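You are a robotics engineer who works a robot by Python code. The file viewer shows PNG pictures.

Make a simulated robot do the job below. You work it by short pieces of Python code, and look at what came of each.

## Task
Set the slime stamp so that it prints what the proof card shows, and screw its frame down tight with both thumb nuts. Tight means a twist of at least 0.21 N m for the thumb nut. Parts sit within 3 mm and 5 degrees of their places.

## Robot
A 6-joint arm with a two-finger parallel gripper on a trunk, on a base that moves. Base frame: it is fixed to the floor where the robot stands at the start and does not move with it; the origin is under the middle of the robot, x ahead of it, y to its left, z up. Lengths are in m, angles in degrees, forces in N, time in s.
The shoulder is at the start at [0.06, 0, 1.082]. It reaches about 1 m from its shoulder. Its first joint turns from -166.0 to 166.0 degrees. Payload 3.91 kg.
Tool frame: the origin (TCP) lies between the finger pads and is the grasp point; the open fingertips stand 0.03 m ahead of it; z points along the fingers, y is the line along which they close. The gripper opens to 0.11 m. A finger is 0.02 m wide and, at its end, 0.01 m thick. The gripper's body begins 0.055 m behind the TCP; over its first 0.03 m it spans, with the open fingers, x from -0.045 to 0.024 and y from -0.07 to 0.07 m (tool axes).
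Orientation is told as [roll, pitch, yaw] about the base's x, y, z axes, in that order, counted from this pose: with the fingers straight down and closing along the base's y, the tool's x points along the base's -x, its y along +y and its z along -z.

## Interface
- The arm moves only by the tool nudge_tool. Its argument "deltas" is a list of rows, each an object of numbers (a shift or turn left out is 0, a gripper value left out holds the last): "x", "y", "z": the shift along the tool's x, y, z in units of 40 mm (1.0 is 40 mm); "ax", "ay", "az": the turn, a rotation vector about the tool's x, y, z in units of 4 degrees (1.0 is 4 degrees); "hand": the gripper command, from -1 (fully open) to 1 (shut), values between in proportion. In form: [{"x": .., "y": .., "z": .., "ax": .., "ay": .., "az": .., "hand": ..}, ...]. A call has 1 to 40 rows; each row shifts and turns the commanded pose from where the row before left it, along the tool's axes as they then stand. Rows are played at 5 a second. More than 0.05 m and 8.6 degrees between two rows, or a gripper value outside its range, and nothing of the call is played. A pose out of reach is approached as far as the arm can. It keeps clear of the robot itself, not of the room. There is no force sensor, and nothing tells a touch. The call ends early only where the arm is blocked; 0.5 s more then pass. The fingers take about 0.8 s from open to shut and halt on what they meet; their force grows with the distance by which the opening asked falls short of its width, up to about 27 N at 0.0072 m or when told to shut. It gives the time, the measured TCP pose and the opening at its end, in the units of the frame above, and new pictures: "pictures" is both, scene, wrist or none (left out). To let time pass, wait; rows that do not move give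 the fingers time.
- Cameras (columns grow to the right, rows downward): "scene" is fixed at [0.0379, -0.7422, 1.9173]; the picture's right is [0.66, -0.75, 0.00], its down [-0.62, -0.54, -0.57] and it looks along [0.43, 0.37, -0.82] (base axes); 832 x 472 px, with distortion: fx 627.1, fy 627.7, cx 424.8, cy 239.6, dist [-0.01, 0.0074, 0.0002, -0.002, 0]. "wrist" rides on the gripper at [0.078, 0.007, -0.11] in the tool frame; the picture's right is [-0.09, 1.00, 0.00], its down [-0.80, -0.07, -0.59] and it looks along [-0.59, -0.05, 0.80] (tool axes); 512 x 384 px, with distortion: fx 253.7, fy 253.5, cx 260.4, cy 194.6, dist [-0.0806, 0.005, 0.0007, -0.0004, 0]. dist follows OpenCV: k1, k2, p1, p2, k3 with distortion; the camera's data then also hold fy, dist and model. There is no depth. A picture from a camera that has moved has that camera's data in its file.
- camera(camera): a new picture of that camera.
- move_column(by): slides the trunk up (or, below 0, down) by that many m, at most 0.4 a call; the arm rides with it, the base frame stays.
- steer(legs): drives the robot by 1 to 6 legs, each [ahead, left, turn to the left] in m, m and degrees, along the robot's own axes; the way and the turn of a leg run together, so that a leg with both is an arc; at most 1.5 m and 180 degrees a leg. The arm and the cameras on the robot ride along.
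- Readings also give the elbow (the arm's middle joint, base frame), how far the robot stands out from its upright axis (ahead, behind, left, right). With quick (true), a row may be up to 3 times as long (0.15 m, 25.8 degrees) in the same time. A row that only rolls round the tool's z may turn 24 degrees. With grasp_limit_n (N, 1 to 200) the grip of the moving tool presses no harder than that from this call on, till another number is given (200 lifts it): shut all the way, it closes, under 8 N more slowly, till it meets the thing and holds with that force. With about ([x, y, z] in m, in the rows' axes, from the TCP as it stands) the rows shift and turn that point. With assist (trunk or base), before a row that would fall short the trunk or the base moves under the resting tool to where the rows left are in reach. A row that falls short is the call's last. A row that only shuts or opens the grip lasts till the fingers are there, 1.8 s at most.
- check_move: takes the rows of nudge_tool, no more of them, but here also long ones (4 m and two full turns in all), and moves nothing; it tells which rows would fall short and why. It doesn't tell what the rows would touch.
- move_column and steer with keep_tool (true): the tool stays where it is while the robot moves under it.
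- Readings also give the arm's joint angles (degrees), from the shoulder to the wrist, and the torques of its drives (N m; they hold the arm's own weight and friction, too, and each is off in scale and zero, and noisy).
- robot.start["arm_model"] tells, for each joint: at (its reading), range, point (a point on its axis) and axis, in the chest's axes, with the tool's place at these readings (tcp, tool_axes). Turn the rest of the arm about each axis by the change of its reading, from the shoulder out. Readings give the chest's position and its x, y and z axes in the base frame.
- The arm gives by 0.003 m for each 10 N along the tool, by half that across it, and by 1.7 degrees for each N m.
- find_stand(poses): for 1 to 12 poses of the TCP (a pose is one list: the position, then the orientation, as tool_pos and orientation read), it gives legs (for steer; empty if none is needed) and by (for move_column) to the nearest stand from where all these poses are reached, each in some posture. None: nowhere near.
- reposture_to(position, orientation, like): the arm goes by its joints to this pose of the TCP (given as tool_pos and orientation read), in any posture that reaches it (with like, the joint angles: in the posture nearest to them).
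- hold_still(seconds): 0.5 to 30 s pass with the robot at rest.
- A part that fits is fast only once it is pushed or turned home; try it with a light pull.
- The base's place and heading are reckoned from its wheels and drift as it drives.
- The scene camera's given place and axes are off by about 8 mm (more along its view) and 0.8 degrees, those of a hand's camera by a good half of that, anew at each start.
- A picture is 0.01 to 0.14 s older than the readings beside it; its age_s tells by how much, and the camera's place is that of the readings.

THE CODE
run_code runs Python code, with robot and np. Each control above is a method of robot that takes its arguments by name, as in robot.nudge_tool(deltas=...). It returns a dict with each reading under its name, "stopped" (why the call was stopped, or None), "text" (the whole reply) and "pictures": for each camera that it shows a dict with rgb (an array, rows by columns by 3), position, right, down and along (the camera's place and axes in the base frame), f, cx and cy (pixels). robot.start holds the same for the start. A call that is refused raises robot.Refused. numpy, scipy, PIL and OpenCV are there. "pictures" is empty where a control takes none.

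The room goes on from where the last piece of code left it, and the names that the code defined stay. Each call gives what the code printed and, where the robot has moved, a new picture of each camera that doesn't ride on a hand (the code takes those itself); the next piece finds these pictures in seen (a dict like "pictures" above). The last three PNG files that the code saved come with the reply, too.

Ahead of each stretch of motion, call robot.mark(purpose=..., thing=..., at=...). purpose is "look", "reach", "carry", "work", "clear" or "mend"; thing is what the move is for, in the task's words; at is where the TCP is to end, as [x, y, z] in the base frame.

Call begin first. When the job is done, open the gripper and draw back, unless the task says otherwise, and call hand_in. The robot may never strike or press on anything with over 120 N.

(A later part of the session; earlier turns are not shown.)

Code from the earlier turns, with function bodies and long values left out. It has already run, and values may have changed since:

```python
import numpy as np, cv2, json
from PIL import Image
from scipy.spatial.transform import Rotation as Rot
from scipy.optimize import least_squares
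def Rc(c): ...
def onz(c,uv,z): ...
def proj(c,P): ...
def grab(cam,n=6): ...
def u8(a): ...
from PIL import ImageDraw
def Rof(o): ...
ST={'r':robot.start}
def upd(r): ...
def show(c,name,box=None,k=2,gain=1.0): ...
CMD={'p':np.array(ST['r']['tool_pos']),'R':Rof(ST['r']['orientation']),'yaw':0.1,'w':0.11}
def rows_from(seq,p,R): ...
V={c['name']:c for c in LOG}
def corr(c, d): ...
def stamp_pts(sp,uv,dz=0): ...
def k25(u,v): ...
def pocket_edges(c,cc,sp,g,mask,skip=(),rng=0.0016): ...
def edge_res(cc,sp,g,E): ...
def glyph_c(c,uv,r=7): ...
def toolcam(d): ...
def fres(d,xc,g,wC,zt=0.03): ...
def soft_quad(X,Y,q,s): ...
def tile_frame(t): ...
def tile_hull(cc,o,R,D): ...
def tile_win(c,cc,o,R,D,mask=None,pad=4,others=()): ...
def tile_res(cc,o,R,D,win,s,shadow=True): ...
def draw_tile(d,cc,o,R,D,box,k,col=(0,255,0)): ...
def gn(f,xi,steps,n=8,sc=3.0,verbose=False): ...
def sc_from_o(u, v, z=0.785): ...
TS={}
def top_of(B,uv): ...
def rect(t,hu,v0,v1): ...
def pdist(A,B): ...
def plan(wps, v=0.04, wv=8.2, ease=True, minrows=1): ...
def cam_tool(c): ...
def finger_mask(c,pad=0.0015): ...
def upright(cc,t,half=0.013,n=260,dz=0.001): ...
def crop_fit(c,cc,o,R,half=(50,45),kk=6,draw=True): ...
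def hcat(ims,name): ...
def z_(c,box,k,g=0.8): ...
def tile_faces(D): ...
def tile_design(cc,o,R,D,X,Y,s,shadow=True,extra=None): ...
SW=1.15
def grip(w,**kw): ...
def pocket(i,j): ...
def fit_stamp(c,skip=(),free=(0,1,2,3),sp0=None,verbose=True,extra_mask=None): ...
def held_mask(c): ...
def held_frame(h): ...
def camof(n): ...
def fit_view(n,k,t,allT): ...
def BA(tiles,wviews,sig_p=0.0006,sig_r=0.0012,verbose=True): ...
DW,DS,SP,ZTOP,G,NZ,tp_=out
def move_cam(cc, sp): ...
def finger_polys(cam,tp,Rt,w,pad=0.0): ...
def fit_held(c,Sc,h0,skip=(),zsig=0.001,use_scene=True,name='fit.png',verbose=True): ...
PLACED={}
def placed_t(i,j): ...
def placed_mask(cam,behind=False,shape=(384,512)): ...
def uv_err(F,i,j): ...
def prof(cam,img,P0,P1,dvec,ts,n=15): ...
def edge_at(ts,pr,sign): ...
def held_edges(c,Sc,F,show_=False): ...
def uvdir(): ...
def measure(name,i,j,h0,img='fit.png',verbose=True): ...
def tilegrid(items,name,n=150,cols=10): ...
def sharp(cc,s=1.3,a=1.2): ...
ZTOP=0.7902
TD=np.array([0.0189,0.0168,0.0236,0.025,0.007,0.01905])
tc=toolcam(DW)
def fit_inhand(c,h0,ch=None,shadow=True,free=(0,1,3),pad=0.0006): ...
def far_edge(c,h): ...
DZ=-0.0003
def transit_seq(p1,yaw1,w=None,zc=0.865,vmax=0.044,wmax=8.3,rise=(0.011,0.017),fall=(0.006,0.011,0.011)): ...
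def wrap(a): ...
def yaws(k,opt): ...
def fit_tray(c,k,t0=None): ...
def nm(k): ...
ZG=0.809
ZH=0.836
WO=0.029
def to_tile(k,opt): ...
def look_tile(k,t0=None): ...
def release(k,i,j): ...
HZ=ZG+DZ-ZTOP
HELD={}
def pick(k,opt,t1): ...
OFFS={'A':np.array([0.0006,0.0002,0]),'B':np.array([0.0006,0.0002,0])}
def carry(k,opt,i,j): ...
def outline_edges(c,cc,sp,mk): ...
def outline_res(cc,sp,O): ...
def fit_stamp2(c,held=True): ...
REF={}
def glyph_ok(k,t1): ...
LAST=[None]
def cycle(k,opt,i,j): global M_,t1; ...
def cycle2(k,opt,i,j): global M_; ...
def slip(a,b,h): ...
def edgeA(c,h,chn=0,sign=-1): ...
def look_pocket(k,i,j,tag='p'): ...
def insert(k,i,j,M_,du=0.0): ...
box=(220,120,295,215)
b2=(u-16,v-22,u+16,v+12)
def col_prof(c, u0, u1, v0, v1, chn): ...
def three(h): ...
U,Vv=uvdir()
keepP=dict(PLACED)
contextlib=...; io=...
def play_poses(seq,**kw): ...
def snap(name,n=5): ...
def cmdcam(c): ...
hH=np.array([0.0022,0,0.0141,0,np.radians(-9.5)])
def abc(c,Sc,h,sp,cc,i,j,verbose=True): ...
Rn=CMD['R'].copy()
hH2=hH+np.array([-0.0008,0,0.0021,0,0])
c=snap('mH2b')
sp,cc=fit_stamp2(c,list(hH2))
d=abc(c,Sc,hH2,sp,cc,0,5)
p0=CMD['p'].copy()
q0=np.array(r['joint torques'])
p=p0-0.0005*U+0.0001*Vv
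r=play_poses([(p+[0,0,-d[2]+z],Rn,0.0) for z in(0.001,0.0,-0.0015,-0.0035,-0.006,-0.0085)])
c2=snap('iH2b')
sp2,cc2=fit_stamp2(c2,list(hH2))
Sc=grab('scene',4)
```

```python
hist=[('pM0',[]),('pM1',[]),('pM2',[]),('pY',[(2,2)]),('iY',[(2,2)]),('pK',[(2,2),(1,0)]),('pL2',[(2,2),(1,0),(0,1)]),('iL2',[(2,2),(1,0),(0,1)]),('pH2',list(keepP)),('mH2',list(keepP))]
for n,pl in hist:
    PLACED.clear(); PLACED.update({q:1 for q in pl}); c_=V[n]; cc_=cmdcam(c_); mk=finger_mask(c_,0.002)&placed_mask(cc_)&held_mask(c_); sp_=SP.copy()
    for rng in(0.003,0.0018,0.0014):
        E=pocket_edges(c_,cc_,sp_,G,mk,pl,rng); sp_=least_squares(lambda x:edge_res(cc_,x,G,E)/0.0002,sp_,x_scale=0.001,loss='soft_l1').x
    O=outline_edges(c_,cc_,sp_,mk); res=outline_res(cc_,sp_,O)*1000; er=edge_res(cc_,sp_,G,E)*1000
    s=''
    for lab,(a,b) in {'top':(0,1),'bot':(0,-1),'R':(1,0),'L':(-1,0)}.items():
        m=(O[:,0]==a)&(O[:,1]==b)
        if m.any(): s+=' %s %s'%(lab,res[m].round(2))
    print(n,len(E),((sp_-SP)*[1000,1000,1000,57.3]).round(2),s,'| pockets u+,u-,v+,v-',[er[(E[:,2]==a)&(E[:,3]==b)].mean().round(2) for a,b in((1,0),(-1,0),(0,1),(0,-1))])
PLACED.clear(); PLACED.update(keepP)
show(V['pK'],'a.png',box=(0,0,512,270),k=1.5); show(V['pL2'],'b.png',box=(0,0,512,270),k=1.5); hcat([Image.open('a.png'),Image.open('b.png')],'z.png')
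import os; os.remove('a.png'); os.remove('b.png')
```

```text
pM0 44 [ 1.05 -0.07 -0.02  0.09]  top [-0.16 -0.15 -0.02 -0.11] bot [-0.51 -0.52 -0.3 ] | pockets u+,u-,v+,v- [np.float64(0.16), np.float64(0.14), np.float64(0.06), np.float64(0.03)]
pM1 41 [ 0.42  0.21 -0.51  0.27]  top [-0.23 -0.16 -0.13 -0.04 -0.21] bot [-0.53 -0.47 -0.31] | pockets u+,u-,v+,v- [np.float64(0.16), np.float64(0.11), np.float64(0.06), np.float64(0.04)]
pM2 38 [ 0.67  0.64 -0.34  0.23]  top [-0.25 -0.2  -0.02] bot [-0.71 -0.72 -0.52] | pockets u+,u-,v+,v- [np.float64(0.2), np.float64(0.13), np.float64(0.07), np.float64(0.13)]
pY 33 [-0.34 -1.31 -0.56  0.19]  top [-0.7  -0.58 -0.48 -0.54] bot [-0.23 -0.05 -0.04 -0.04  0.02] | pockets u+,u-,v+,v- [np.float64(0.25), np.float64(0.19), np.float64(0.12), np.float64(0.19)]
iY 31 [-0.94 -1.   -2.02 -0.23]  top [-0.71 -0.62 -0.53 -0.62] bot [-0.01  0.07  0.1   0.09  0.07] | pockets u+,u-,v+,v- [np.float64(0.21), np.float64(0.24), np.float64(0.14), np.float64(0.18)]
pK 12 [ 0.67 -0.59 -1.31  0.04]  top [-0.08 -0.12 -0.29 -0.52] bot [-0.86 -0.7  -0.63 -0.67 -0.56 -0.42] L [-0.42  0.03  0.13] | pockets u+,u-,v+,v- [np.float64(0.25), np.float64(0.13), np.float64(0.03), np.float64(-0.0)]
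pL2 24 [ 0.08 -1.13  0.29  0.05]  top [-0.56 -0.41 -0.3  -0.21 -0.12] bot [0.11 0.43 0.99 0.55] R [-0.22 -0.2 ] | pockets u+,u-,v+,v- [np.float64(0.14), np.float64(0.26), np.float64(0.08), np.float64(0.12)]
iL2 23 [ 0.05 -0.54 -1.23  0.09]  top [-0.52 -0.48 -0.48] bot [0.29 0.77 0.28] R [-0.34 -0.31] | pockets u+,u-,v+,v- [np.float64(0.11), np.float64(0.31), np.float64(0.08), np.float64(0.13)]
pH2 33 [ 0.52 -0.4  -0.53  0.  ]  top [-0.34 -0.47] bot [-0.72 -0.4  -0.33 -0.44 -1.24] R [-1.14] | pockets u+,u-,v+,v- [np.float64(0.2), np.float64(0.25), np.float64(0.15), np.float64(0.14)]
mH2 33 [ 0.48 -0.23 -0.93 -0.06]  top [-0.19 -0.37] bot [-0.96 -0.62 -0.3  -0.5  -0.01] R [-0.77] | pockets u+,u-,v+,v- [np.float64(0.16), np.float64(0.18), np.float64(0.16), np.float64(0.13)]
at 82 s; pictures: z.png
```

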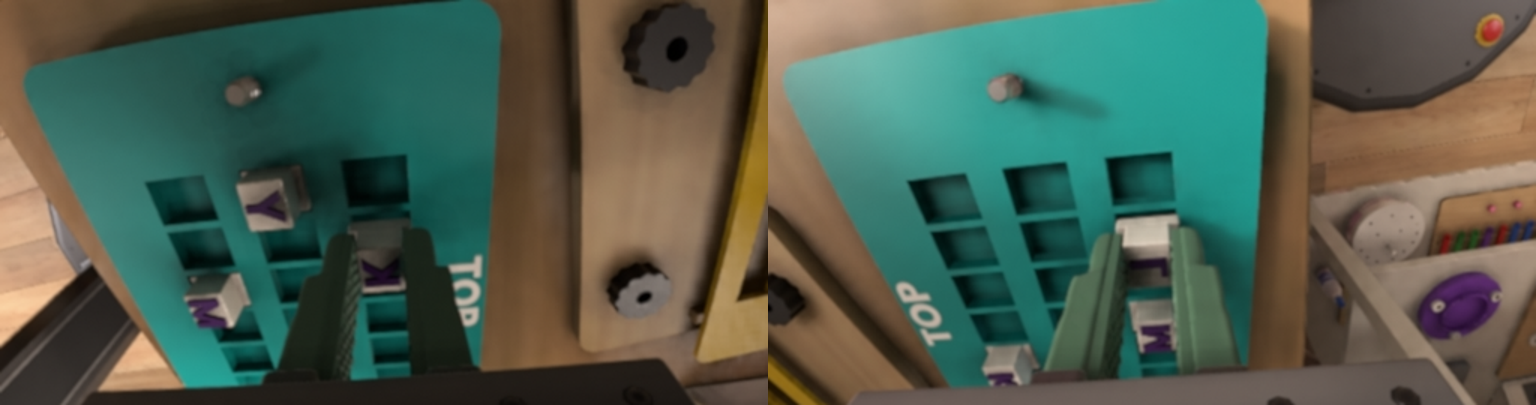

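```python
def stamp_patch(cc,img,sp,u0,u1,v0,v1,res=0.00015):
    us=np.arange(u0,u1,res); vs=np.arange(v1,v0,-res); UU,VV=np.meshgrid(us,vs)
    uv=proj(cc,stamp_pts(sp,np.c_[UU.ravel(),VV.ravel()])).reshape(*UU.shape,2).astype(np.float32)
    return cv2.remap(img.astype(np.float32),uv[...,0],uv[...,1],cv2.INTER_CUBIC),uv
def pure_fit(n,pl):
    PLACED.clear(); PLACED.update({q:1 for q in pl}); c_=V[n]; cc_=cmdcam(c_); mk=finger_mask(c_,0.002)&placed_mask(cc_)&held_mask(c_); sp_=SP.copy()
    for rng in(0.003,0.0018,0.0014):
        E=pocket_edges(c_,cc_,sp_,G,mk,pl,rng); sp_=least_squares(lambda x:edge_res(cc_,x,G,E)/0.0002,sp_,x_scale=0.001,loss='soft_l1').x
    PLACED.clear(); PLACED.update(keepP); return c_,cc_,sp_,mk
G=np.array([0.024,0.042,0.0202,0.0262])
c_,cc_,sp_,mk=pure_fit('pM0',[])
LET=[(-0.0225,-0.008),(-0.009,0.009),(0.008,0.0225)]; VB=(0.069,0.088)
lr=lambda c:(np.clip(c['rgb'][...,0],0,255)/255.)**2.2
TREF=[stamp_patch(cc_,lr(c_),sp_,a,b,*VB)[0] for a,b in LET]
Image.fromarray(u8(stamp_patch(cc_,c_['rgb'],sp_,-0.03,0.03,0.062,0.095)[0])).save('z.png')
def top_marks(c,cc,sp,mk):
    out=[]; m=14; res=0.00015
    for (a,b),ref in zip(LET,TREF):
        P_,uv=stamp_patch(cc,lr(c),sp,a-m*res,b+m*res,VB[0]-m*res,VB[1]+m*res); iu=np.round(uv[m:-m,m:-m].reshape(-1,2)).astype(int)
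        if iu.min()<3 or iu[:,0].max()>508 or iu[:,1].max()>380 or mk[iu[:,1],iu[:,0]].mean()<0.97: continue
        R_=cv2.matchTemplate(P_,ref[3:-8],cv2.TM_CCOEFF_NORMED); yy,xx=np.unravel_index(R_.argmax(),R_.shape)
        if R_.max()<0.85: continue
        m0=np.array([(a+b)/2,sum(VB)/2]); px=proj(cc,stamp_pts(sp,[m0+[(xx-m)*res,-(yy-m-3)*res]]))[0]; out.append((*m0,*px))
    return np.array(out).reshape(-1,4)
def marks_res(cc,sp,Tm):
    if not len(Tm): return np.zeros(0)
    P=onz(cc,Tm[:,2:],sp[2])-sp[:3]; th=sp[3]
    return (np.c_[P@[np.sin(th),-np.cos(th),0],P@[np.cos(th),np.sin(th),0]]-Tm[:,:2]).ravel()
def outline_edges(c,cc,sp,mk):
    a=(np.clip(c['rgb'],0,255)/255.)**2.2; im=a[...,1]-a[...,0]; ts=np.linspace(-0.004,0.004,41); out=[]
    th=sp[3]; U_,V_=np.array([np.sin(th),-np.cos(th),0]),np.array([np.cos(th),np.sin(th),0]); cu=(cc['position']-sp[:3])@U_; cv_=(cc['position']-sp[:3])@V_
    for nu,nv,ss in[(0,1,[-.1,-.08,-.06,-.04,.04,.06,.08,.1]),(0,-1,np.arange(-.1,.101,.025)),(1,0,[-.07,-.05,-.03,.03,.05,.07]),(-1,0,[-.07,-.05,-.03,.03,.05,.07])]:
        if nu*cu>0.108 or nv*cv_>0.08: continue
        for s in ss:
            m=np.array([nu*0.12+abs(nv)*s,nv*0.09+abs(nu)*s]); e=np.array([abs(nv),abs(nu)])*0.006; dv=nu*U_+nv*V_
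            A_,B_=stamp_pts(sp,[m-e,m+e]); pts=np.array([A_+dv*.004,B_+dv*.004,A_-dv*.004,B_-dv*.004]); q=(pts-cc['position'])@Rc(cc).T
            if (np.hypot(q[:,0],q[:,1])>1.3*q[:,2]).any(): continue
            uv=np.round(proj(cc,pts)).astype(int)
            if uv.min()<5 or uv[:,0].max()>505 or uv[:,1].max()>380 or not mk[uv[:,1],uv[:,0]].all(): continue
            pr=prof(cc,im,A_,B_,dv,ts)
            if pr[0]-pr[-1]<0.03: continue
            px=proj(cc,(A_+B_)/2+dv*edge_at(ts,pr,-1))[0]; out.append((nu,nv,*px))
    return np.array(out).reshape(-1,4)
OB=0.0
for n,pl in hist:
    c_,cc_,sp_,mk=pure_fit(n,pl); O=outline_edges(c_,cc_,sp_,mk); res=outline_res(cc_,sp_,O)*1000; s=''
    for lab,(a,b) in {'top':(0,1),'bot':(0,-1),'R':(1,0),'L':(-1,0)}.items():
        m=(O[:,0]==a)&(O[:,1]==b)
        if m.any(): s+=' %s %s'%(lab,res[m].round(2))
    print(n,((sp_-SP)*[1000,1000,1000,57.3]).round(2),s,'TOP',(marks_res(cc_,sp_,top_marks(c_,cc_,sp_,mk))*1000).round(2))
```

```text
pM0 [ 1.05 -0.14 -0.19  0.08]  top [-0.06  0.04  0.19  0.34] bot [-0.21 -0.06 -0.05] TOP [ 0. -0.  0. -0.  0. -0.]
pM1 [ 0.41  0.11 -0.68  0.29]  top [-0.08 -0.05  0.01  0.19  0.3 ] bot [-0.14 -0.04 -0.02] TOP [ 0. -0.  0. -0.  0. -0.]
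pM2 [ 0.65  0.54 -0.47  0.25]  top [-0.09 -0.05  0.22] bot [-0.37 -0.26 -0.24] TOP [ 0. -0.  0. -0. -0. -0.]
pY [-0.32 -1.31 -0.73  0.22]  top [-0.07 -0.12 -0.22 -0.24] bot [0.5  0.43 0.36 0.32 0.28] TOP [-0.3  -0.3  -0.3  -0.45 -0.45 -0.45]
iY [-0.9  -0.96 -2.18 -0.22]  top [-0.17 -0.17 -0.25 -0.29] bot [0.81 0.65 0.58 0.5  0.42] TOP [-0.3  -0.45 -0.3  -0.45 -0.45 -0.6 ]
pK [ 0.55 -0.64 -1.46  0.  ]  top [0.08 0.09 0.21 0.26] bot [-0.13 -0.09  0.04  0.12  0.13  0.18] TOP []
pL2 [ 0.21 -1.03  0.1   0.05]  top [-0.01  0.24  0.22  0.26  0.26] bot [0.13 0.16 0.11 0.1 ] TOP [-0.6 -0.  -0.6 -0.  -0.6 -0. ]
iL2 [ 0.18 -0.42 -1.37  0.06]  top [0.16 0.06 0.01] bot [-0.06 -0.09 -0.11] TOP [-0.6   0.15 -0.6  -0.   -0.6  -0.  ]
pH2 [ 0.46 -0.4  -0.72 -0.01]  top [0.39 0.48] bot [ 0.05 -0.03  0.    0.09  0.56] R [0.67] TOP [-0.45 -0.15 -0.45 -0.15]
mH2 [ 0.44 -0.2  -1.15 -0.11]  top [0.33 0.41] bot [-0.11 -0.07 -0.02  0.1   0.31] R [0.81] TOP [-0.45 -0.15 -0.45 -0.15 -0.45 -0.15]
at 82 s; pictures: z.png
```

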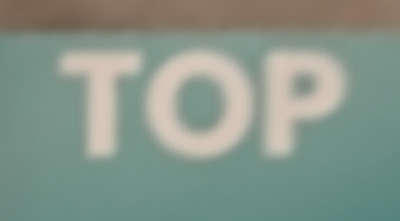

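```python
src_thr=0.012
def outline_edges(c,cc,sp,mk):
    a=(np.clip(c['rgb'],0,255)/255.)**2.2; im=a[...,1]-a[...,0]; ts=np.linspace(-0.004,0.004,41); out=[]
    th=sp[3]; U_,V_=np.array([np.sin(th),-np.cos(th),0]),np.array([np.cos(th),np.sin(th),0]); cu=(cc['position']-sp[:3])@U_; cv_=(cc['position']-sp[:3])@V_
    for nu,nv,ss in[(0,1,[-.1,-.08,-.06,-.04,.04,.06,.08,.1]),(0,-1,np.arange(-.1,.101,.025)),(1,0,[-.07,-.05,-.03,.03,.05,.07]),(-1,0,[-.07,-.05,-.03,.03,.05,.07])]:
        if nu*cu>0.117 or nv*cv_>0.08: continue
        for s in ss:
            m=np.array([nu*0.12+abs(nv)*s,nv*0.09+abs(nu)*s]); e=np.array([abs(nv),abs(nu)])*0.006; dv=nu*U_+nv*V_
            A_,B_=stamp_pts(sp,[m-e,m+e]); pts=np.array([A_+dv*.004,B_+dv*.004,A_-dv*.004,B_-dv*.004]); q=(pts-cc['position'])@Rc(cc).T
            if (np.hypot(q[:,0],q[:,1])>1.3*q[:,2]).any(): continue
            uv=np.round(proj(cc,pts)).astype(int)
            if uv.min()<5 or uv[:,0].max()>505 or uv[:,1].max()>380 or not mk[uv[:,1],uv[:,0]].all(): continue
            pr=prof(cc,im,A_,B_,dv,ts)
            if pr[0]-pr[-1]<src_thr: continue
            px=proj(cc,(A_+B_)/2+dv*edge_at(ts,pr,-1))[0]; out.append((nu,nv,*px))
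    return np.array(out).reshape(-1,4)
OB=0.00012
def fit_stamp2(c,held=True):
    cc=cmdcam(c); mk=finger_mask(c,0.002)&placed_mask(cc); sp=SP.copy(); sp[:3]+=[0.0003,-0.0005,-0.0005]; s0=sp.copy()
    if held:
        m=np.zeros_like(mk); cv2.fillConvexPoly(m,tile_hull(tc,*held_frame(held if not isinstance(held,bool) else [0,0,HZ,0,0]),TD),1); mk&=1-cv2.dilate(m,np.ones((5,5),np.uint8))
    for rng in(0.003,0.0018,0.0014):
        E=pocket_edges(c,cc,sp,G,mk,list(PLACED),rng).reshape(-1,6); O=outline_edges(c,cc,sp,mk); Tm=top_marks(c,cc,sp,mk)
        sE=np.hypot(0.00016,0.003*np.linalg.norm(onz(cc,E[:,4:],sp[2])[:,:2]-c['cmd'][0][:2],axis=1)) if len(E) else 1
        mr=lambda x:marks_res(cc,x,Tm)-np.tile([-0.00035,-0.00015],len(Tm))
        def f(x): return np.r_[edge_res(cc,x,G,E)/sE if len(E) else [],outline_res(cc,x,O)/0.0006,mr(x)/0.0005,(x[:2]-s0[:2])/0.0015,(x[2]-s0[2])/0.0015,(x[3]-s0[3])/0.003]
        r_=least_squares(f,sp,x_scale=0.001,loss='soft_l1'); sp=r_.x
    rm=lambda a:round(float(np.sqrt((a**2).mean()))*1000,2) if len(a) else None
    print('  stamp: edges',len(E),'(u:%d)'%(E[:,2]!=0).sum(),'outl',len(O),'(u:%d)'%(O[:,0]!=0).sum(),'TOP',len(Tm),'rms',rm(edge_res(cc,sp,G,E)) if len(E) else None,rm(outline_res(cc,sp,O)),rm(mr(sp)),'vs SP',((sp-SP)*[1000,1000,1000,57.3]).round(2))
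    return sp,cc
def play(S,**kw):
    r=None; E0=Rot.from_matrix(CMD['R']@Rof([0,0,CMD['yaw']]).T).as_rotvec()   # a lean left over fades out on the way
    for i in range(0,len(S),40):
        part=S[i:i+40]
        seq=[(s[:3].copy(),Rot.from_rotvec(E0*np.clip(1-(i+n-1)/6,0,1)).as_matrix()@Rof([0,0,s[3]]),s[4]) for n,s in enumerate(part)]
        r=upd(robot.nudge_tool(deltas=rows_from(seq,CMD['p'],CMD['R']),**kw))
        CMD.update(p=seq[-1][0],R=seq[-1][1],yaw=part[-1][3],w=part[-1][4])
        if r.get('stopped'): raise RuntimeError('stopped: '+str(r['stopped']))
    print('t',r['time'],'pos',r['tool_pos'],'ori',r['orientation'],'w',r['width'],'err',np.round((np.array(r['tool_pos'])-CMD['p'])*1000,1),'rows',len(S))
    return r
def foot_err(c,sp,h,i,j):
    foot=CMD['p']+[0,0,DZ]+CMD['R']@np.array([h[0],h[1],HZ+0.025]); d=foot-stamp_pts(sp,[((j-2.5)*0.024,(1-i)*0.042)])[0]
    return d,(CMD['yaw']-np.degrees(sp[3]))%180-90
def pocket_pic(c,cc,sp,h,i,j):
    box=(190,80,330,230); im=z_(c,box,4,0.6); dr=ImageDraw.Draw(im); o,R=held_frame(h)
    dr.line([tuple(a) for a in (proj(tc,[o+R@[TD[5]/2,s*0.016,-TD[2]] for s in(-1,1)])-box[:2]+.5)*4],fill=(0,255,0))
    q_=(proj(cc,stamp_pts(sp,np.array([(-1,-1),(1,-1),(1,1),(-1,1),(-1,-1)])*[0.01,0.013]+[(j-2.5)*0.024,(1-i)*0.042]))-box[:2]+.5)*4; dr.line([tuple(a) for a in q_],fill=(255,0,0))
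    im.save('fit.png')
def look_pocket(k,i,j):
    c=snap('p'+k); h0=HELD[k]; s,q=slip(V['g'+k]['rgb'],c['rgb'],h0)
    eA=edgeA(c,np.array([h0[0],0,HZ,0,0])); eA=edgeA(c,np.array([eA,0,HZ,0,0])); h=np.array([eA,-0.0001,HZ,0,0])
    sp,cc=fit_stamp2(c,list(h)); d,dy=foot_err(c,sp,h,i,j); U,Vv=uvdir()
    print('  slip',s.round(1),round(q,2),'foot edge x',round(eA*1000,2),'| foot u,v,h',np.round([d@U*1000,d@Vv*1000,d[2]*1000],2),'turn',round(dy,2))
    pocket_pic(c,cc,sp,h,i,j)
    return dict(d=d,dy=dy,ok=np.abs(s).max()<1.5 and q>0.6 and np.linalg.norm(d[:2])<0.003 and c['w']>0.0155 and abs(eA-h0[0])<0.0012,sp=sp,h=h)
def carry(k,opt,i,j):
    _,yw=yaws(k,opt); h=HELD[k]; P=pocket(i,j); Rt=Rof([0,0,yw])
    p=P-Rt@np.array([h[0],-0.0001,0])+OFFS[opt]; p[2]=SP[2]+0.0125+0.025+HZ-DZ
    robot.mark(purpose='carry',thing=nm(k),at=[float(p[0]),float(p[1]),float(p[2]-0.0225)])
    play(transit_seq(p,yw,zc=0.866,rise=(0.012,0.02),fall=(0.006,0.010)))
    return look_pocket(k,i,j)
def insert(k,i,j,M_):
    d=M_['d']; h=M_['h']; U,Vv=uvdir(); p=CMD['p']-np.array([d[0],d[1],0]); yw=CMD['yaw']-M_['dy']*0.7; zr=CMD['p'][2]-d[2]
    play(np.array([[p[0],p[1],zr+z,yw,0] for z in(0.0075,0.0038,0.0018)]))
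    for n in range(3):
        c=snap('q'+k); sp,cc=fit_stamp2(c,list(h)); d,dy=foot_err(c,sp,h,i,j)
        print('  foot u,v,h',np.round([d@U*1000,d@Vv*1000,d[2]*1000],2),'turn',round(dy,2))
        p=CMD['p']-np.array([d[0],d[1],0]); zr=CMD['p'][2]-d[2]
        if np.linalg.norm(d[:2])<0.0011: break
        play(np.array([[p[0],p[1],zr+max(d[2]-0.0005,0.001),yw,0]]))
    else: return False
    q0=ST['r']['joint torques']; r=play(np.array([[p[0],p[1],zr+z,yw,0] for z in(max(d[2]-0.0006,0.0008),-0.0004,-0.0022,-0.0056,-0.0094)])); c=snap('i'+k)
    sp,cc=fit_stamp2(c,list(h)); d,dy=foot_err(c,sp,h,i,j); top=d[2]+0.025
    s,q=slip(V['q'+k]['rgb'],c['rgb'],h); dq=np.array(r['joint torques'])-q0
    print('  in: u,v',np.round([d@U*1000,d@Vv*1000],2),'top',round(top*1000,1),'slip',s.round(2),round(q,2),'dq',dq.round(1))
    hcat([Image.open('tile.png').resize((690,360)),Image.open('fit.png').resize((336,360)),z_(c,(190,80,330,230),2.4,0.6)],'t_%s.png'%k)
    os.remove('fit.png'); os.remove('tile.png')
    return top<0.0180 and np.abs(s).max()<0.9 and dq[1]<3.5
def pick(k,opt,t1):
    TS[k]=t1; yp,_=yaws(k,opt); yp=CMD['yaw']+wrap(yp-CMD['yaw'])
    robot.mark(purpose='reach',thing=nm(k),at=[float(t1[0]),float(t1[1]),ZG])
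    p0=CMD['p']; S=[]
    for s,z in[(0.7,ZH-0.005),(1,ZH-0.013),(1,ZH-0.021),(1,ZG)]:
        S.append([*(p0[:2]+(t1[:2]-p0[:2])*s),z,CMD['yaw']+(yp-CMD['yaw'])*s,WO])
    play(np.array(S)); r=grip(0.0)
    c=snap('g'+k); h,e=fit_inhand(c,[-0.0003,-0.0002,HZ,0,0])
    print('  in hand',(h[:3]*1000).round(2),np.degrees(h[3]).round(1),'rms',round(e,2),'foot edge',round(edgeA(c,h,1)*1000,2))
    HELD[k]=h
    return 0.0155<r['width']<0.0185 and abs(h[0])<0.004
OFFS['A']=np.array([0.0005,-0.0004,0]); OFFS['B']=np.array([-0.0001,-0.0011,0])
LAST[0]=('H2',0,5)
cycle('star','B',2,0)
```

```text
grip t 82.5 pos [0.6888, -0.242, 0.8189] w 0.0288
t 86.3 pos [0.5212, -0.4109, 0.8373] ori [0.1, 0.2, -42.5] w 0.0288 err [-0.2  0.2  1.3] rows 15
star shift [-1.7 -0.6  0.   0.9] rms 2.92
glyph match 0.93 (half turn 0.79) at mm (np.float64(0.0), np.float64(-0.4))
t 87.4 pos [0.5198, -0.4118, 0.8093] ori [0.0, 0.3, -41.5] w 0.0288 err [ 0.1 -0.2  0.3] rows 4
grip t 88.2 pos [0.5195, -0.412, 0.8095] w 0.0169
  in hand [-0.49  0.35 18.5 ] -0.9 rms 3.38 foot edge -0.97
t 93.1 pos [0.6624, -0.0949, 0.8426] ori [0.2, 0.1, 65.6] w 0.0169 err [-0.3  0.9 -0.5] rows 20
  stamp: edges 31 (u:16) outl 9 (u:1) TOP 3 rms 0.13 0.24 0.1 vs SP [ 0.39 -1.15 -0.81  0.07]
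  slip [ 0. -0.] 0.97 foot edge x -0.35 | foot u,v,h [ 0.23 -0.39 13.31] turn -0.07
t 94.0 pos [0.6614, -0.0956, 0.8325] ori [0.2, 0.1, 65.6] w 0.0169 err [-1.8  0.2  0.9] rows 3
  stamp: edges 29 (u:14) outl 8 (u:1) TOP 3 rms 0.13 0.2 0.1 vs SP [ 0.6  -0.75 -1.44  0.1 ]
  foot u,v,h [ 0.45 -0.    2.43] turn -0.04
t 95.3 pos [0.6611, -0.0963, 0.8233] ori [0.1, 0.2, 65.6] w 0.0169 err [-2.3 -0.9  3.5] rows 5
  stamp: edges 29 (u:14) outl 8 (u:1) TOP 2 rms 0.14 0.31 0.03 vs SP [ 0.73 -0.   -3.67  0.09]
  in: u,v [0.73 0.19] top 17.8 slip [0.05 0.08] 1.0 dq [-0.6  3.2  0.1 -0.  -0.  -0.7  0. ]
SEATED star
at 95 s; pictures: scene, t_star.png
```

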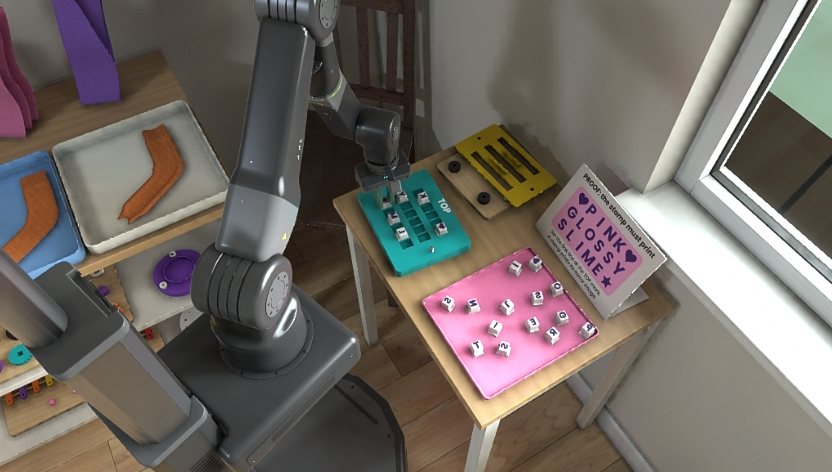

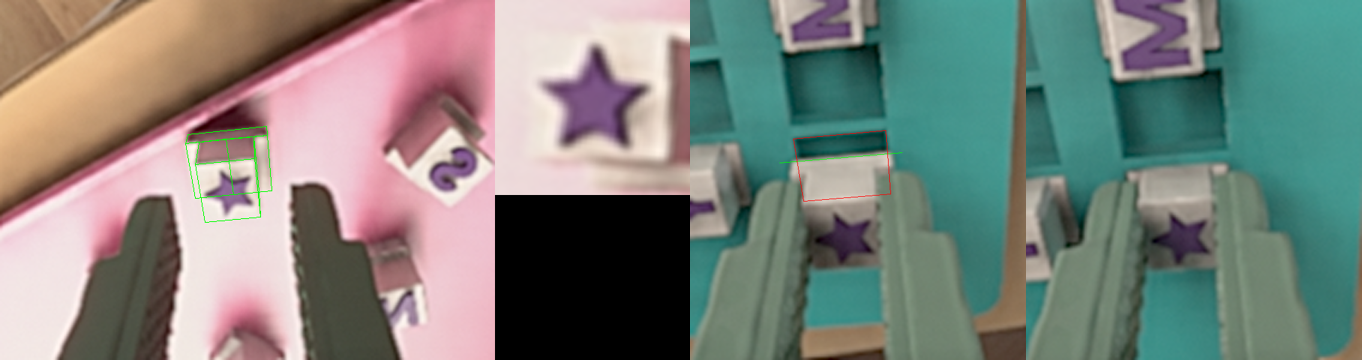

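```python
def refit(n,k):
    c_=V[n]; cc=cmdcam(c_); t=TS[k].copy(); mk=finger_mask(c_)
    for it in range(3):
        win=tile_win(c_,cc,*tile_frame(t),TD,mk,pad=4)
        xx,rr,_=gn(lambda x:tile_res(cc,*tile_frame([x[0],x[1],ZTOP,x[2]]),TD,win,SW),t[[0,1,3]],np.array([2e-4,2e-4,0.01]),n=6); t[[0,1,3]]=xx
    return t,cc
items=[];GLY={}
for n,k in[('hH2','S1'),('gH2','S1'),('hK','S2'),('gK','S2'),('hL2','S3'),('gL2','S3'),('hY','S3'),('hH2','N'),('gH2','N'),('hK','I1'),('hK','L1')]:
    t,cc=refit(n,k); print(n,k,((t-TS[k])*[1000,1000,0,57.3]).round(1)); GLY[n,k]=(t,cc)
    a=upright(sharp(cc),t,n=250,half=0.0095,dz=0.0012); items.append((n+' '+k,a))
for n in['hK','gK','hL2','hY']:
    for k in['G','O','E']:
        cc=cmdcam(V[n]); uv=proj(cc,TS[k][:3])[0]
        if 10<uv[0]<500 and 10<uv[1]<250 and finger_mask(V[n])[int(uv[1]),int(uv[0])]: items.append((n+' '+k,upright(sharp(cc),TS[k],n=250,half=0.0125,dz=0.0012)))
tilegrid(items,'up.png',n=250,cols=6)
```

```text
hH2 S1 [-1.6 -1.6  0.  -0.1]
gH2 S1 [-1.4 -2.1  0.   0.7]
hK S2 [-0.5 -2.9  0.  -0.6]
gK S2 [-1.7 -2.3  0.   5.3]
hL2 S3 [-0.  -1.4  0.   1.8]
gL2 S3 [ 0.8 -1.3  0.   1.7]
hY S3 [-0.3 -2.4  0.   2.1]
hH2 N [-0.3  0.3  0.   0.3]
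gH2 N [-0.3 -0.   0.   1.8]
hK I1 [-0.4 -2.7  0.  -1.3]
hK L1 [-0.7 -1.8  0.   1.9]
at 95 s; pictures: up.png
```

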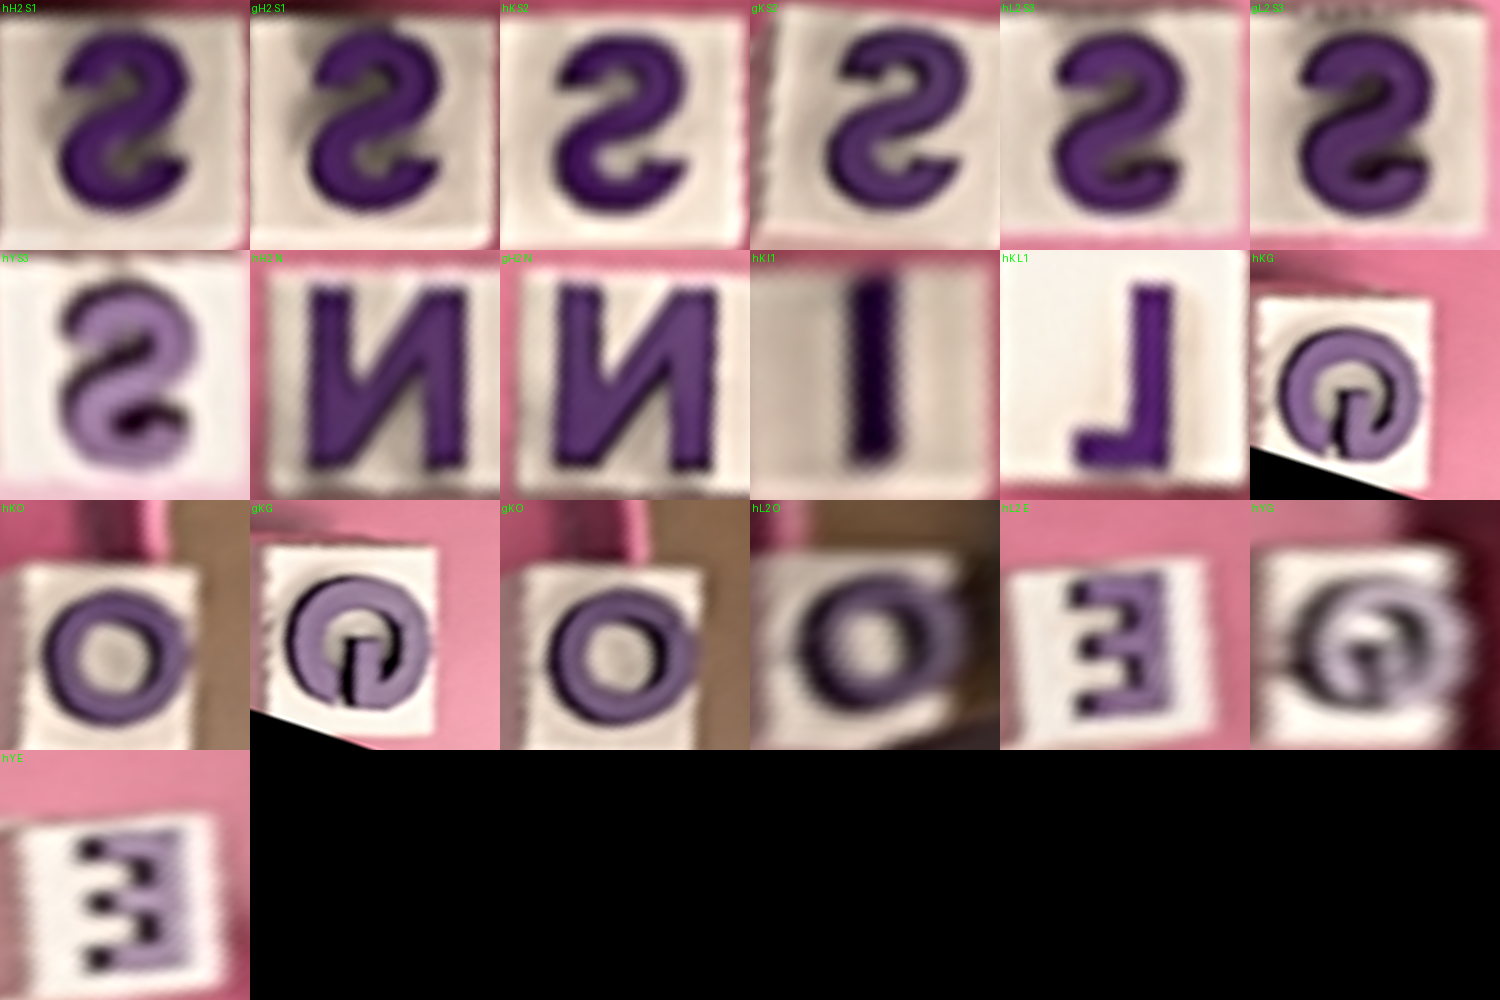

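```python
def turn(k,deg):
    TS[k][3]+=np.radians(deg); REF[k]=np.rot90(REF[k],-int(round(deg/90))).copy()
turn('G',90); turn('O',-90)
for n,k in[('hH2','S1'),('hK','S2'),('hL2','S3'),('hH2','N'),('hK','I1'),('hK','L1')]: TS[k]=GLY[n,k][0].copy()
for n,k in[('hK','O'),('hL2','E')]:
    t,_=refit(n,k); print(k,((t-TS[k])*[1000,1000,0,57.3]).round(1)); TS[k]=t
for k in['S1','S3','I1']: turn(k,-180)
for k in['H1','G','P','I2']: TS[k][:2]+=[-0.0006,-0.0015]
HZ0=0.0185
_pick=pick
def pick(k,opt,t1):
    global HZ
    TS[k]=t1; yp,_=yaws(k,opt); yp=CMD['yaw']+wrap(yp-CMD['yaw'])
    robot.mark(purpose='reach',thing=nm(k),at=[float(t1[0]),float(t1[1]),ZG])
    p0=CMD['p']; S=[]
    for s,z in[(0.7,ZH-0.005),(1,ZH-0.013),(1,ZH-0.021),(1,ZG)]:
        S.append([*(p0[:2]+(t1[:2]-p0[:2])*s),z,CMD['yaw']+(yp-CMD['yaw'])*s,WO])
    r0=play(np.array(S)); r=grip(0.0); c=snap('g'+k)
    ez=np.mean([r0['tool_pos'][2],r['tool_pos'][2],c['tp'][2]])-ZG; HZ=HZ0+0.0003+0.55*(ez+0.0003)
    h,e=fit_inhand(c,[-0.0003,-0.0002,HZ,0,0])
    print('  in hand',(h[:3]*1000).round(2),np.degrees(h[3]).round(1),'rms',round(e,2),'foot edge',round(edgeA(c,h,1)*1000,2),'ez',round(ez*1000,2))
    HELD[k]=h
    return 0.0155<r['width']<0.0185 and abs(h[0])<0.004
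for k,o in[('S3','B'),('S1','B'),('O','B'),('L1','B'),('N','B'),('I1','B'),('P','B'),('H1','B'),('G','A'),('S2','A'),('I2','A'),('E','A')]: print(k,np.round(yaws(k,o)),end='; ')
print()
cycle('S3','B',1,1) and cycle('S1','B',1,2)
```

```text
O [ 0.8 -0.6  0.   1.1]
E [-1.2 -1.8  0.   4.9]
S3 [23. 66.]; S1 [ 4. 66.]; O [68. 66.]; L1 [-10.  66.]; N [60. 66.]; I1 [ 3. 66.]; P [79. 66.]; H1 [-9. 66.]; G [  60. -114.]; S2 [ -42. -114.]; I2 [ -80. -114.]; E [ -27. -114.]; 
grip t 96.1 pos [0.6636, -0.0941, 0.8199] w 0.0288
t 100.3 pos [0.5574, -0.5141, 0.8361] ori [-0.2, -0.3, 23.7] w 0.0288 err [-0.4 -1.6  0.1] rows 16
S3 shift [-1.2 -1.1  0.  -2.6] rms 4.03
glyph match 0.82 (half turn 0.81) at mm (np.float64(0.4), np.float64(0.0))
t 101.4 pos [0.5565, -0.5137, 0.8098] ori [0.1, -0.2, 20.9] w 0.0288 err [-0.  -0.2  0.8] rows 4
grip t 102.2 pos [0.5563, -0.5133, 0.8099] w 0.0168
  in hand [ 0.19  0.26 19.28] 2.2 rms 3.06 foot edge -1.85 ez 0.58
t 106.6 pos [0.6908, -0.1342, 0.8455] ori [0.0, 0.0, 65.4] w 0.0168 err [-0.5  0.2  1.6] rows 17
  stamp: edges 28 (u:13) outl 10 (u:0) TOP 3 rms 0.1 0.23 0.11 vs SP [ 0.11 -0.63 -1.42  0.08]
  slip [0.2 0.6] 0.9 foot edge x 0.31 | foot u,v,h [ 0.64  0.05 13.92] turn -0.08
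t 107.5 pos [0.691, -0.1342, 0.8315] ori [0.0, 0.0, 65.4] w 0.0168 err [-0.5 -0.4 -0.3] rows 3
  stamp: edges 24 (u:10) outl 10 (u:0) TOP 3 rms 0.12 0.27 0.08 vs SP [-0.07 -0.18 -0.91  0.16]
  foot u,v,h [0.33 0.4  1.3 ] turn -0.1
t 108.8 pos [0.6897, -0.1337, 0.8228] ori [0.0, 0.4, 65.5] w 0.0168 err [-1.6 -0.4  1.7] rows 5
  stamp: edges 23 (u:9) outl 10 (u:0) TOP 3 rms 0.13 0.37 0.14 vs SP [ 0.15  0.14 -2.5   0.12]
  in: u,v [ 0.38 -0.1 ] top 17.2 slip [-0.01  0.04] 0.99 dq [-0.9  1.2  0.  -0.5  0.3 -0.2  0.1]
SEATED S3
grip t 109.6 pos [0.69, -0.1336, 0.8217] w 0.0287
t 113.2 pos [0.5611, -0.3642, 0.8356] ori [0.0, -0.1, 4.2] w 0.0287 err [-1.1 -0.5 -0.4] rows 14
S1 shift [ 0.2  0.7  0.  -1.6] rms 3.57
glyph match 0.82 (half turn 0.79) at mm (np.float64(0.8), np.float64(0.4))
t 114.3 pos [0.5619, -0.3628, 0.8097] ori [0.1, 0.1, 2.9] w 0.0287 err [-0.5  0.3  0.7] rows 4
grip t 115.2 pos [0.5617, -0.3629, 0.8095] w 0.0169
  in hand [-0.07 -0.16 19.29] 0.0 rms 2.48 foot edge -1.08 ez 0.59
t 118.8 pos [0.6806, -0.1553, 0.844] ori [0.1, 0.1, 65.5] w 0.0169 err [-0.7  1.2  0.1] rows 15
  stamp: edges 26 (u:12) outl 11 (u:0) TOP 3 rms 0.12 0.21 0.14 vs SP [ 0.14 -1.89 -0.84  0.17]
  slip [0.1 0.6] 0.93 foot edge x -0.06 | foot u,v,h [-0.61 -0.51 13.34] turn -0.17
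t 119.7 pos [0.6811, -0.1571, 0.8326] ori [0.1, 0.1, 65.5] w 0.0169 err [-0.4  0.2  0.2] rows 3
  stamp: edges 26 (u:11) outl 10 (u:0) TOP 3 rms 0.12 0.18 0.1 vs SP [ 0.04 -0.58 -0.52  0.28]
  foot u,v,h [1.15 0.66 1.48] turn -0.16
t 120.4 pos [0.6802, -0.1541, 0.832] ori [0.1, 0.1, 65.5] w 0.0169 err [-1.2  1.8  0.1] rows 1
  stamp: edges 25 (u:10) outl 10 (u:0) TOP 3 rms 0.13 0.18 0.13 vs SP [ 0.24 -1.39 -0.32  0.26]
  foot u,v,h [-0.66 -0.52  0.8 ] turn -0.14
t 121.7 pos [0.6795, -0.1562, 0.8213] ori [0.1, 0.1, 65.5] w 0.0169 err [-2.1  0.6 -0.4] rows 5
  stamp: edges 24 (u:10) outl 10 (u:0) TOP 3 rms 0.14 0.21 0.15 vs SP [ 0.56 -0.82 -1.27  0.25]
  in: u,v [ 0.65 -0.06] top 16.5 slip [ 0.01 -0.02] 1.0 dq [-0.   1.3  0.   0.2 -0.1 -0.1  0. ]
SEATED S1
at 122 s; pictures: scene, t_S3.png, t_S1.png
```

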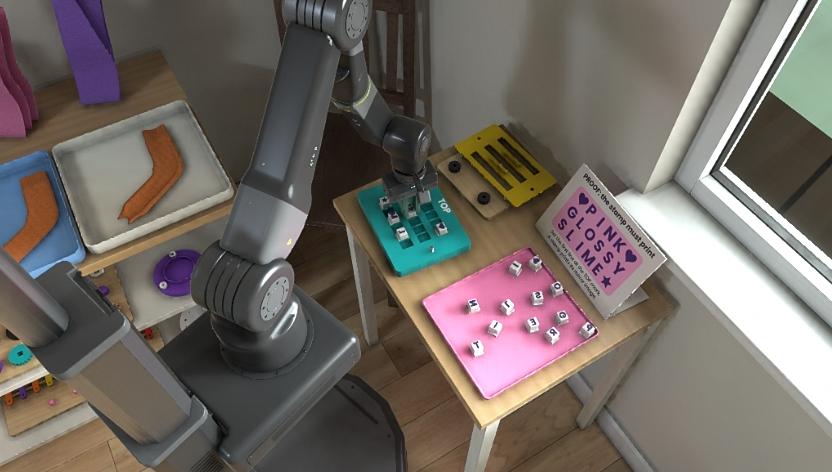

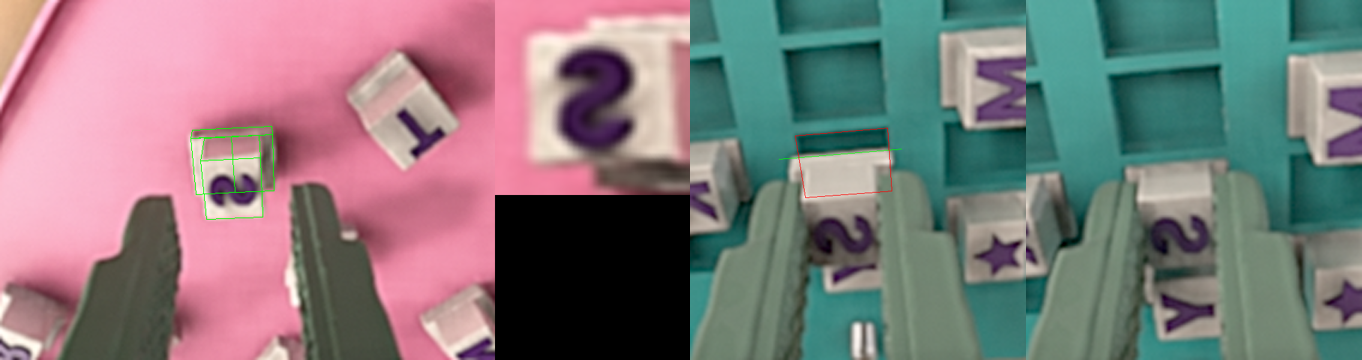

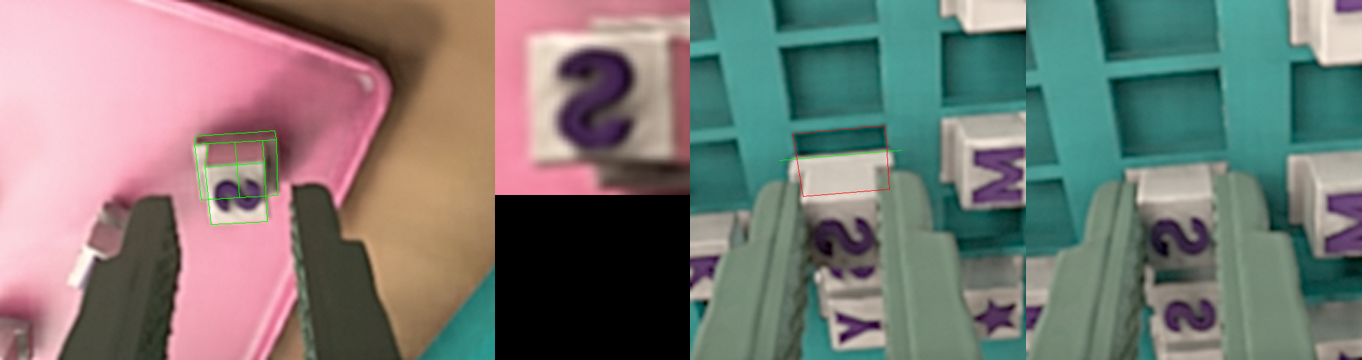

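```python
order=[('M',(2,2)),('Y',(1,0)),('K',(0,1)),('L2',(2,4)),('H2',(0,5)),('star',(2,0)),('S3',(1,1)),('S1',(1,2))]
def quiet(f,*a,**k):
    with contextlib.redirect_stdout(io.StringIO()): return f(*a,**k)
TDP=TD.copy(); TDP[2]=0.0175; TDP[4]=0.0009
def fit_placed(c,cc,sp,ij,pl,z=0.0165,freez=False):
    t=np.r_[stamp_pts(sp,[((ij[1]-2.5)*0.024,(1-ij[0])*0.042)])[0]+[0,0,z],sp[3]]; t0=t.copy()
    q=(t[:3]-cc['position'])@Rc(cc).T
    if np.hypot(q[0],q[1])>1.1*q[2]: return None
    mk=finger_mask(c,0.002)&held_mask(c); n0=len(tile_win(c,cc,*tile_frame(t),TDP,None,3)[0]); uv=proj(cc,t[:3])[0]
    if not(20<uv[0]<492 and 20<uv[1]<240): return None
    oth=[np.r_[stamp_pts(sp,[((b-2.5)*0.024,(1-a)*0.042)])[0]+[0,0,z],sp[3]] for a,b in pl if (a,b)!=ij]
    for it in range(2):
        win=tile_win(c,cc,*tile_frame(t),TDP,mk,3,oth)
        if len(win[0])<0.75*n0: return None
        xx,rr,_=gn(lambda x:tile_res(cc,*tile_frame([x[0],x[1],t[2],x[2]]),TDP,win,SW),t[[0,1,3]],np.array([2e-4,2e-4,0.01]),n=5); t[[0,1,3]]=xx
    U,Vv=uvdir(); d=(t-t0)[:3]; v=cc['position']-t[:3]
    return d@U,d@Vv,t[3]-t0[3],v@U/v[2],v@Vv/v[2]
keepP=dict(PLACED); RES={}
for n in['pY','pK','iK','pL2','iL2','pH2','mH2','pstar','qstar','pS3','qS3','pS1','qS1']:
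    k=n[1:]; idx=[a for a,_ in order].index(k); pl=[b for _,b in order[:idx]]
    PLACED.clear(); PLACED.update({q:1 for q in pl}); sp_,cc_=quiet(fit_stamp2,V[n])
    for a,ij in order[:idx]:
        o=fit_placed(V[n],cc_,sp_,ij,pl)
        if o: RES.setdefault(a,[]).append((n,*o))
PLACED.clear(); PLACED.update(keepP)
for a,L in RES.items():
    A_=np.array([l[1:] for l in L]); n=len(A_)
    Mx=np.zeros((2*n+1,3)); Mx[:n,0]=1; Mx[n:2*n,1]=1; Mx[:n,2]=-A_[:,3]; Mx[n:2*n,2]=-A_[:,4]; Mx[-1,2]=0.1
    x=np.linalg.lstsq(Mx,np.r_[A_[:,0],A_[:,1],0],rcond=None)[0]
    print(a,'u,v,dz',(x*1000).round(2),'turn',np.degrees(A_[:,2]).mean().round(1),[(l[0],round(l[1]*1000,1),round(l[2]*1000,1),round(l[4],1),round(l[5],1)) for l in L].__repr__().replace('np.float64',''))
```

```text
M u,v,dz [-0.06  0.26 -0.52] turn 0.2 [('pY', (0.4), (0.3), (0.2), (0.2)), ('pK', (-0.4), (1.5), (-0.7), (0.7)), ('iK', (-0.4), (1.4), (-0.8), (0.8)), ('pH2', (0.3), (0.2), (-0.0), (0.7)), ('mH2', (-0.1), (1.0), (0.1), (0.7)), ('pstar', (0.4), (0.5), (0.2), (-0.1)), ('qstar', (0.5), (0.2), (0.2), (-0.1)), ('pS3', (-0.2), (0.4), (0.4), (0.2)), ('qS3', (-0.1), (0.2), (0.4), (0.2)), ('pS1', (-0.5), (-0.6), (0.5), (0.2)), ('qS1', (0.0), (-0.1), (0.6), (0.2))]
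Y u,v,dz [ 0.38 -0.25  0.83] turn -1.3 [('pK', (0.8), (-0.7), (-0.4), (0.4)), ('iK', (0.6), (-0.5), (-0.4), (0.4)), ('pstar', (-0.0), (0.2), (0.5), (-0.4))]
L2 u,v,dz [-0.29 -0.07 -0.77] turn 0.3 [('pH2', (-0.3), (0.7), (-0.4), (0.7)), ('mH2', (-0.2), (0.7), (-0.2), (0.7)), ('pS3', (-0.4), (-0.1), (0.0), (0.2)), ('qS3', (-0.4), (-0.0), (0.0), (0.2)), ('pS1', (-0.3), (-0.0), (0.2), (0.2)), ('qS1', (-0.3), (-0.0), (0.2), (0.2))]
K u,v,dz [-0.69  1.49 -2.29] turn 0.1 [('pstar', (0.4), (-0.2), (0.4), (-0.7)), ('qstar', (0.4), (-0.2), (0.4), (-0.7)), ('pS3', (0.1), (0.9), (0.5), (-0.4))]
H2 u,v,dz [ 0.14  0.25 -0.06] turn -0.3 [('pS1', (0.1), (0.2), (0.0), (-0.4)), ('qS1', (0.1), (0.2), (0.0), (-0.4))]
at 122 s; pictures: none, as the robot has not moved
```

```python
def insert(k,i,j,M_):
    d=M_['d']; h=M_['h']; U,Vv=uvdir()
    def soft(d): 
        du,dv=d@U+0.00015,d@Vv; f=lambda e:np.sign(e)*max(0.65*abs(e),abs(e)-0.0006); return f(du)*U+f(dv)*Vv
    p=CMD['p']-soft(d); yw=CMD['yaw']-M_['dy']*0.7; zr=CMD['p'][2]-d[2]
    play(np.array([[p[0],p[1],zr+z,yw,0] for z in(0.008,0.0043,0.0022)]))
    for n in range(3):
        c=snap('q'+k); sp,cc=fit_stamp2(c,list(h)); d,dy=foot_err(c,sp,h,i,j)
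        print('  foot u,v,h',np.round([d@U*1000,d@Vv*1000,d[2]*1000],2),'turn',round(dy,2))
        p=CMD['p']-soft(d); zr=CMD['p'][2]-d[2]
        if np.linalg.norm(d[:2])<0.0012: break
        play(np.array([[p[0],p[1],zr+max(d[2]-0.0005,0.001),yw,0]]))
    else: return False
    q0=ST['r']['joint torques']; r=play(np.array([[p[0],p[1],zr+z,yw,0] for z in(max(d[2]-0.0007,0.0008),-0.0004,-0.0022,-0.0056,-0.0092)])); c=snap('i'+k)
    sp,cc=fit_stamp2(c,list(h)); d,dy=foot_err(c,sp,h,i,j); top=d[2]+0.025
    s,q=slip(V['q'+k]['rgb'],c['rgb'],h); dq=np.array(r['joint torques'])-q0
    print('  in: u,v',np.round([d@U*1000,d@Vv*1000],2),'top',round(top*1000,1),'slip',s.round(2),round(q,2),'dq',dq.round(1))
    hcat([Image.open('tile.png').resize((690,360)),Image.open('fit.png').resize((336,360)),z_(c,(190,80,330,230),2.4,0.6)],'t_%s.png'%k)
    os.remove('fit.png'); os.remove('tile.png')
    return top<0.0180 and np.abs(s).max()<0.9 and dq[1]<3.5
cycle('O','B',1,3) and cycle('L1','B',1,4)
```

```text
grip t 122.5 pos [0.682, -0.1578, 0.8219] w 0.0287
t 126.6 pos [0.7407, -0.5143, 0.8364] ori [0.1, -0.2, 68.1] w 0.0287 err [-0.6 -0.3  0.4] rows 15
O shift [-1.3 -3.3  0.  -2.2] rms 2.53
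glyph match 0.86 (half turn 0.89) at mm (np.float64(-1.2000000000000002), np.float64(-1.2000000000000002))
t 127.9 pos [0.7379, -0.5167, 0.8094] ori [0.0, -0.2, 65.8] w 0.0287 err [-2.1  0.6  0.4] rows 4
grip t 128.6 pos [0.7381, -0.5167, 0.8093] w 0.0171
  in hand [1.00e-02 4.00e-02 1.89e+01] 0.2 rms 2.01 foot edge -0.22 ez -0.12
t 132.5 pos [0.671, -0.1789, 0.8436] ori [0.1, -0.1, 65.9] w 0.0171 err [-0.4 -0.6  0.1] rows 15
  stamp: edges 19 (u:9) outl 12 (u:0) TOP 3 rms 0.12 0.13 0.08 vs SP [ 0.22 -1.18 -0.98 -0.17]
  slip [ 0.1 -0. ] 0.97 foot edge x -0.09 | foot u,v,h [-0.05 -0.29 13.48] turn 0.17
t 133.5 pos [0.6709, -0.1777, 0.8325] ori [0.2, -0.1, 65.3] w 0.0171 err [-0.7  0.6  0.3] rows 3
  stamp: edges 17 (u:8) outl 11 (u:0) TOP 3 rms 0.11 0.15 0.12 vs SP [ 0.39 -1.16 -0.71  0.14]
  foot u,v,h [-0.02 -0.31  1.93] turn -0.25
t 134.7 pos [0.6712, -0.1794, 0.8226] ori [0.1, -0.1, 65.3] w 0.0171 err [-0.7 -1.1  1.5] rows 5
  stamp: edges 16 (u:7) outl 10 (u:0) TOP 3 rms 0.12 0.18 0.14 vs SP [ 0.46 -0.44 -1.92  0.13]
  in: u,v [0.58 0.13] top 17.0 slip [-0.06  0.04] 1.0 dq [-1.4  2.8  0.   0.8  0.1 -0.1  0.1]
SEATED O
grip t 135.8 pos [0.6712, -0.1784, 0.8228] w 0.0289
t 140.1 pos [0.6364, -0.4628, 0.8364] ori [-0.2, -0.2, -10.4] w 0.0289 err [-0.3 -0.5  0.4] rows 16
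L1 shift [-0.   0.3  0.  -1.9] rms 3.16
glyph match 0.94 (half turn 0.19) at mm (np.float64(0.4), np.float64(0.0))
t 141.3 pos [0.6367, -0.4623, 0.8091] ori [0.1, 0.0, -12.2] w 0.0289 err [ 0.  -0.3  0.1] rows 4
grip t 142.0 pos [0.6368, -0.4624, 0.8093] w 0.0169
  in hand [-0.74  0.59 19.05] 3.5 rms 3.37 foot edge 0.35 ez 0.15
t 146.3 pos [0.6588, -0.2015, 0.8444] ori [0.0, 0.0, 65.6] w 0.0169 err [-2.4 -0.7  0.7] rows 17
  stamp: edges 8 (u:4) outl 13 (u:2) TOP 2 rms 0.1 0.13 0.08 vs SP [ 0.83 -1.01 -1.14  0.07]
  slip [0.5 0.7] 0.94 foot edge x 0.56 | foot u,v,h [ 1.76 -0.85 13.64] turn -0.07
HALT over pocket
at 146 s; pictures: scene, t_O.png, tile.png, fit.png
```

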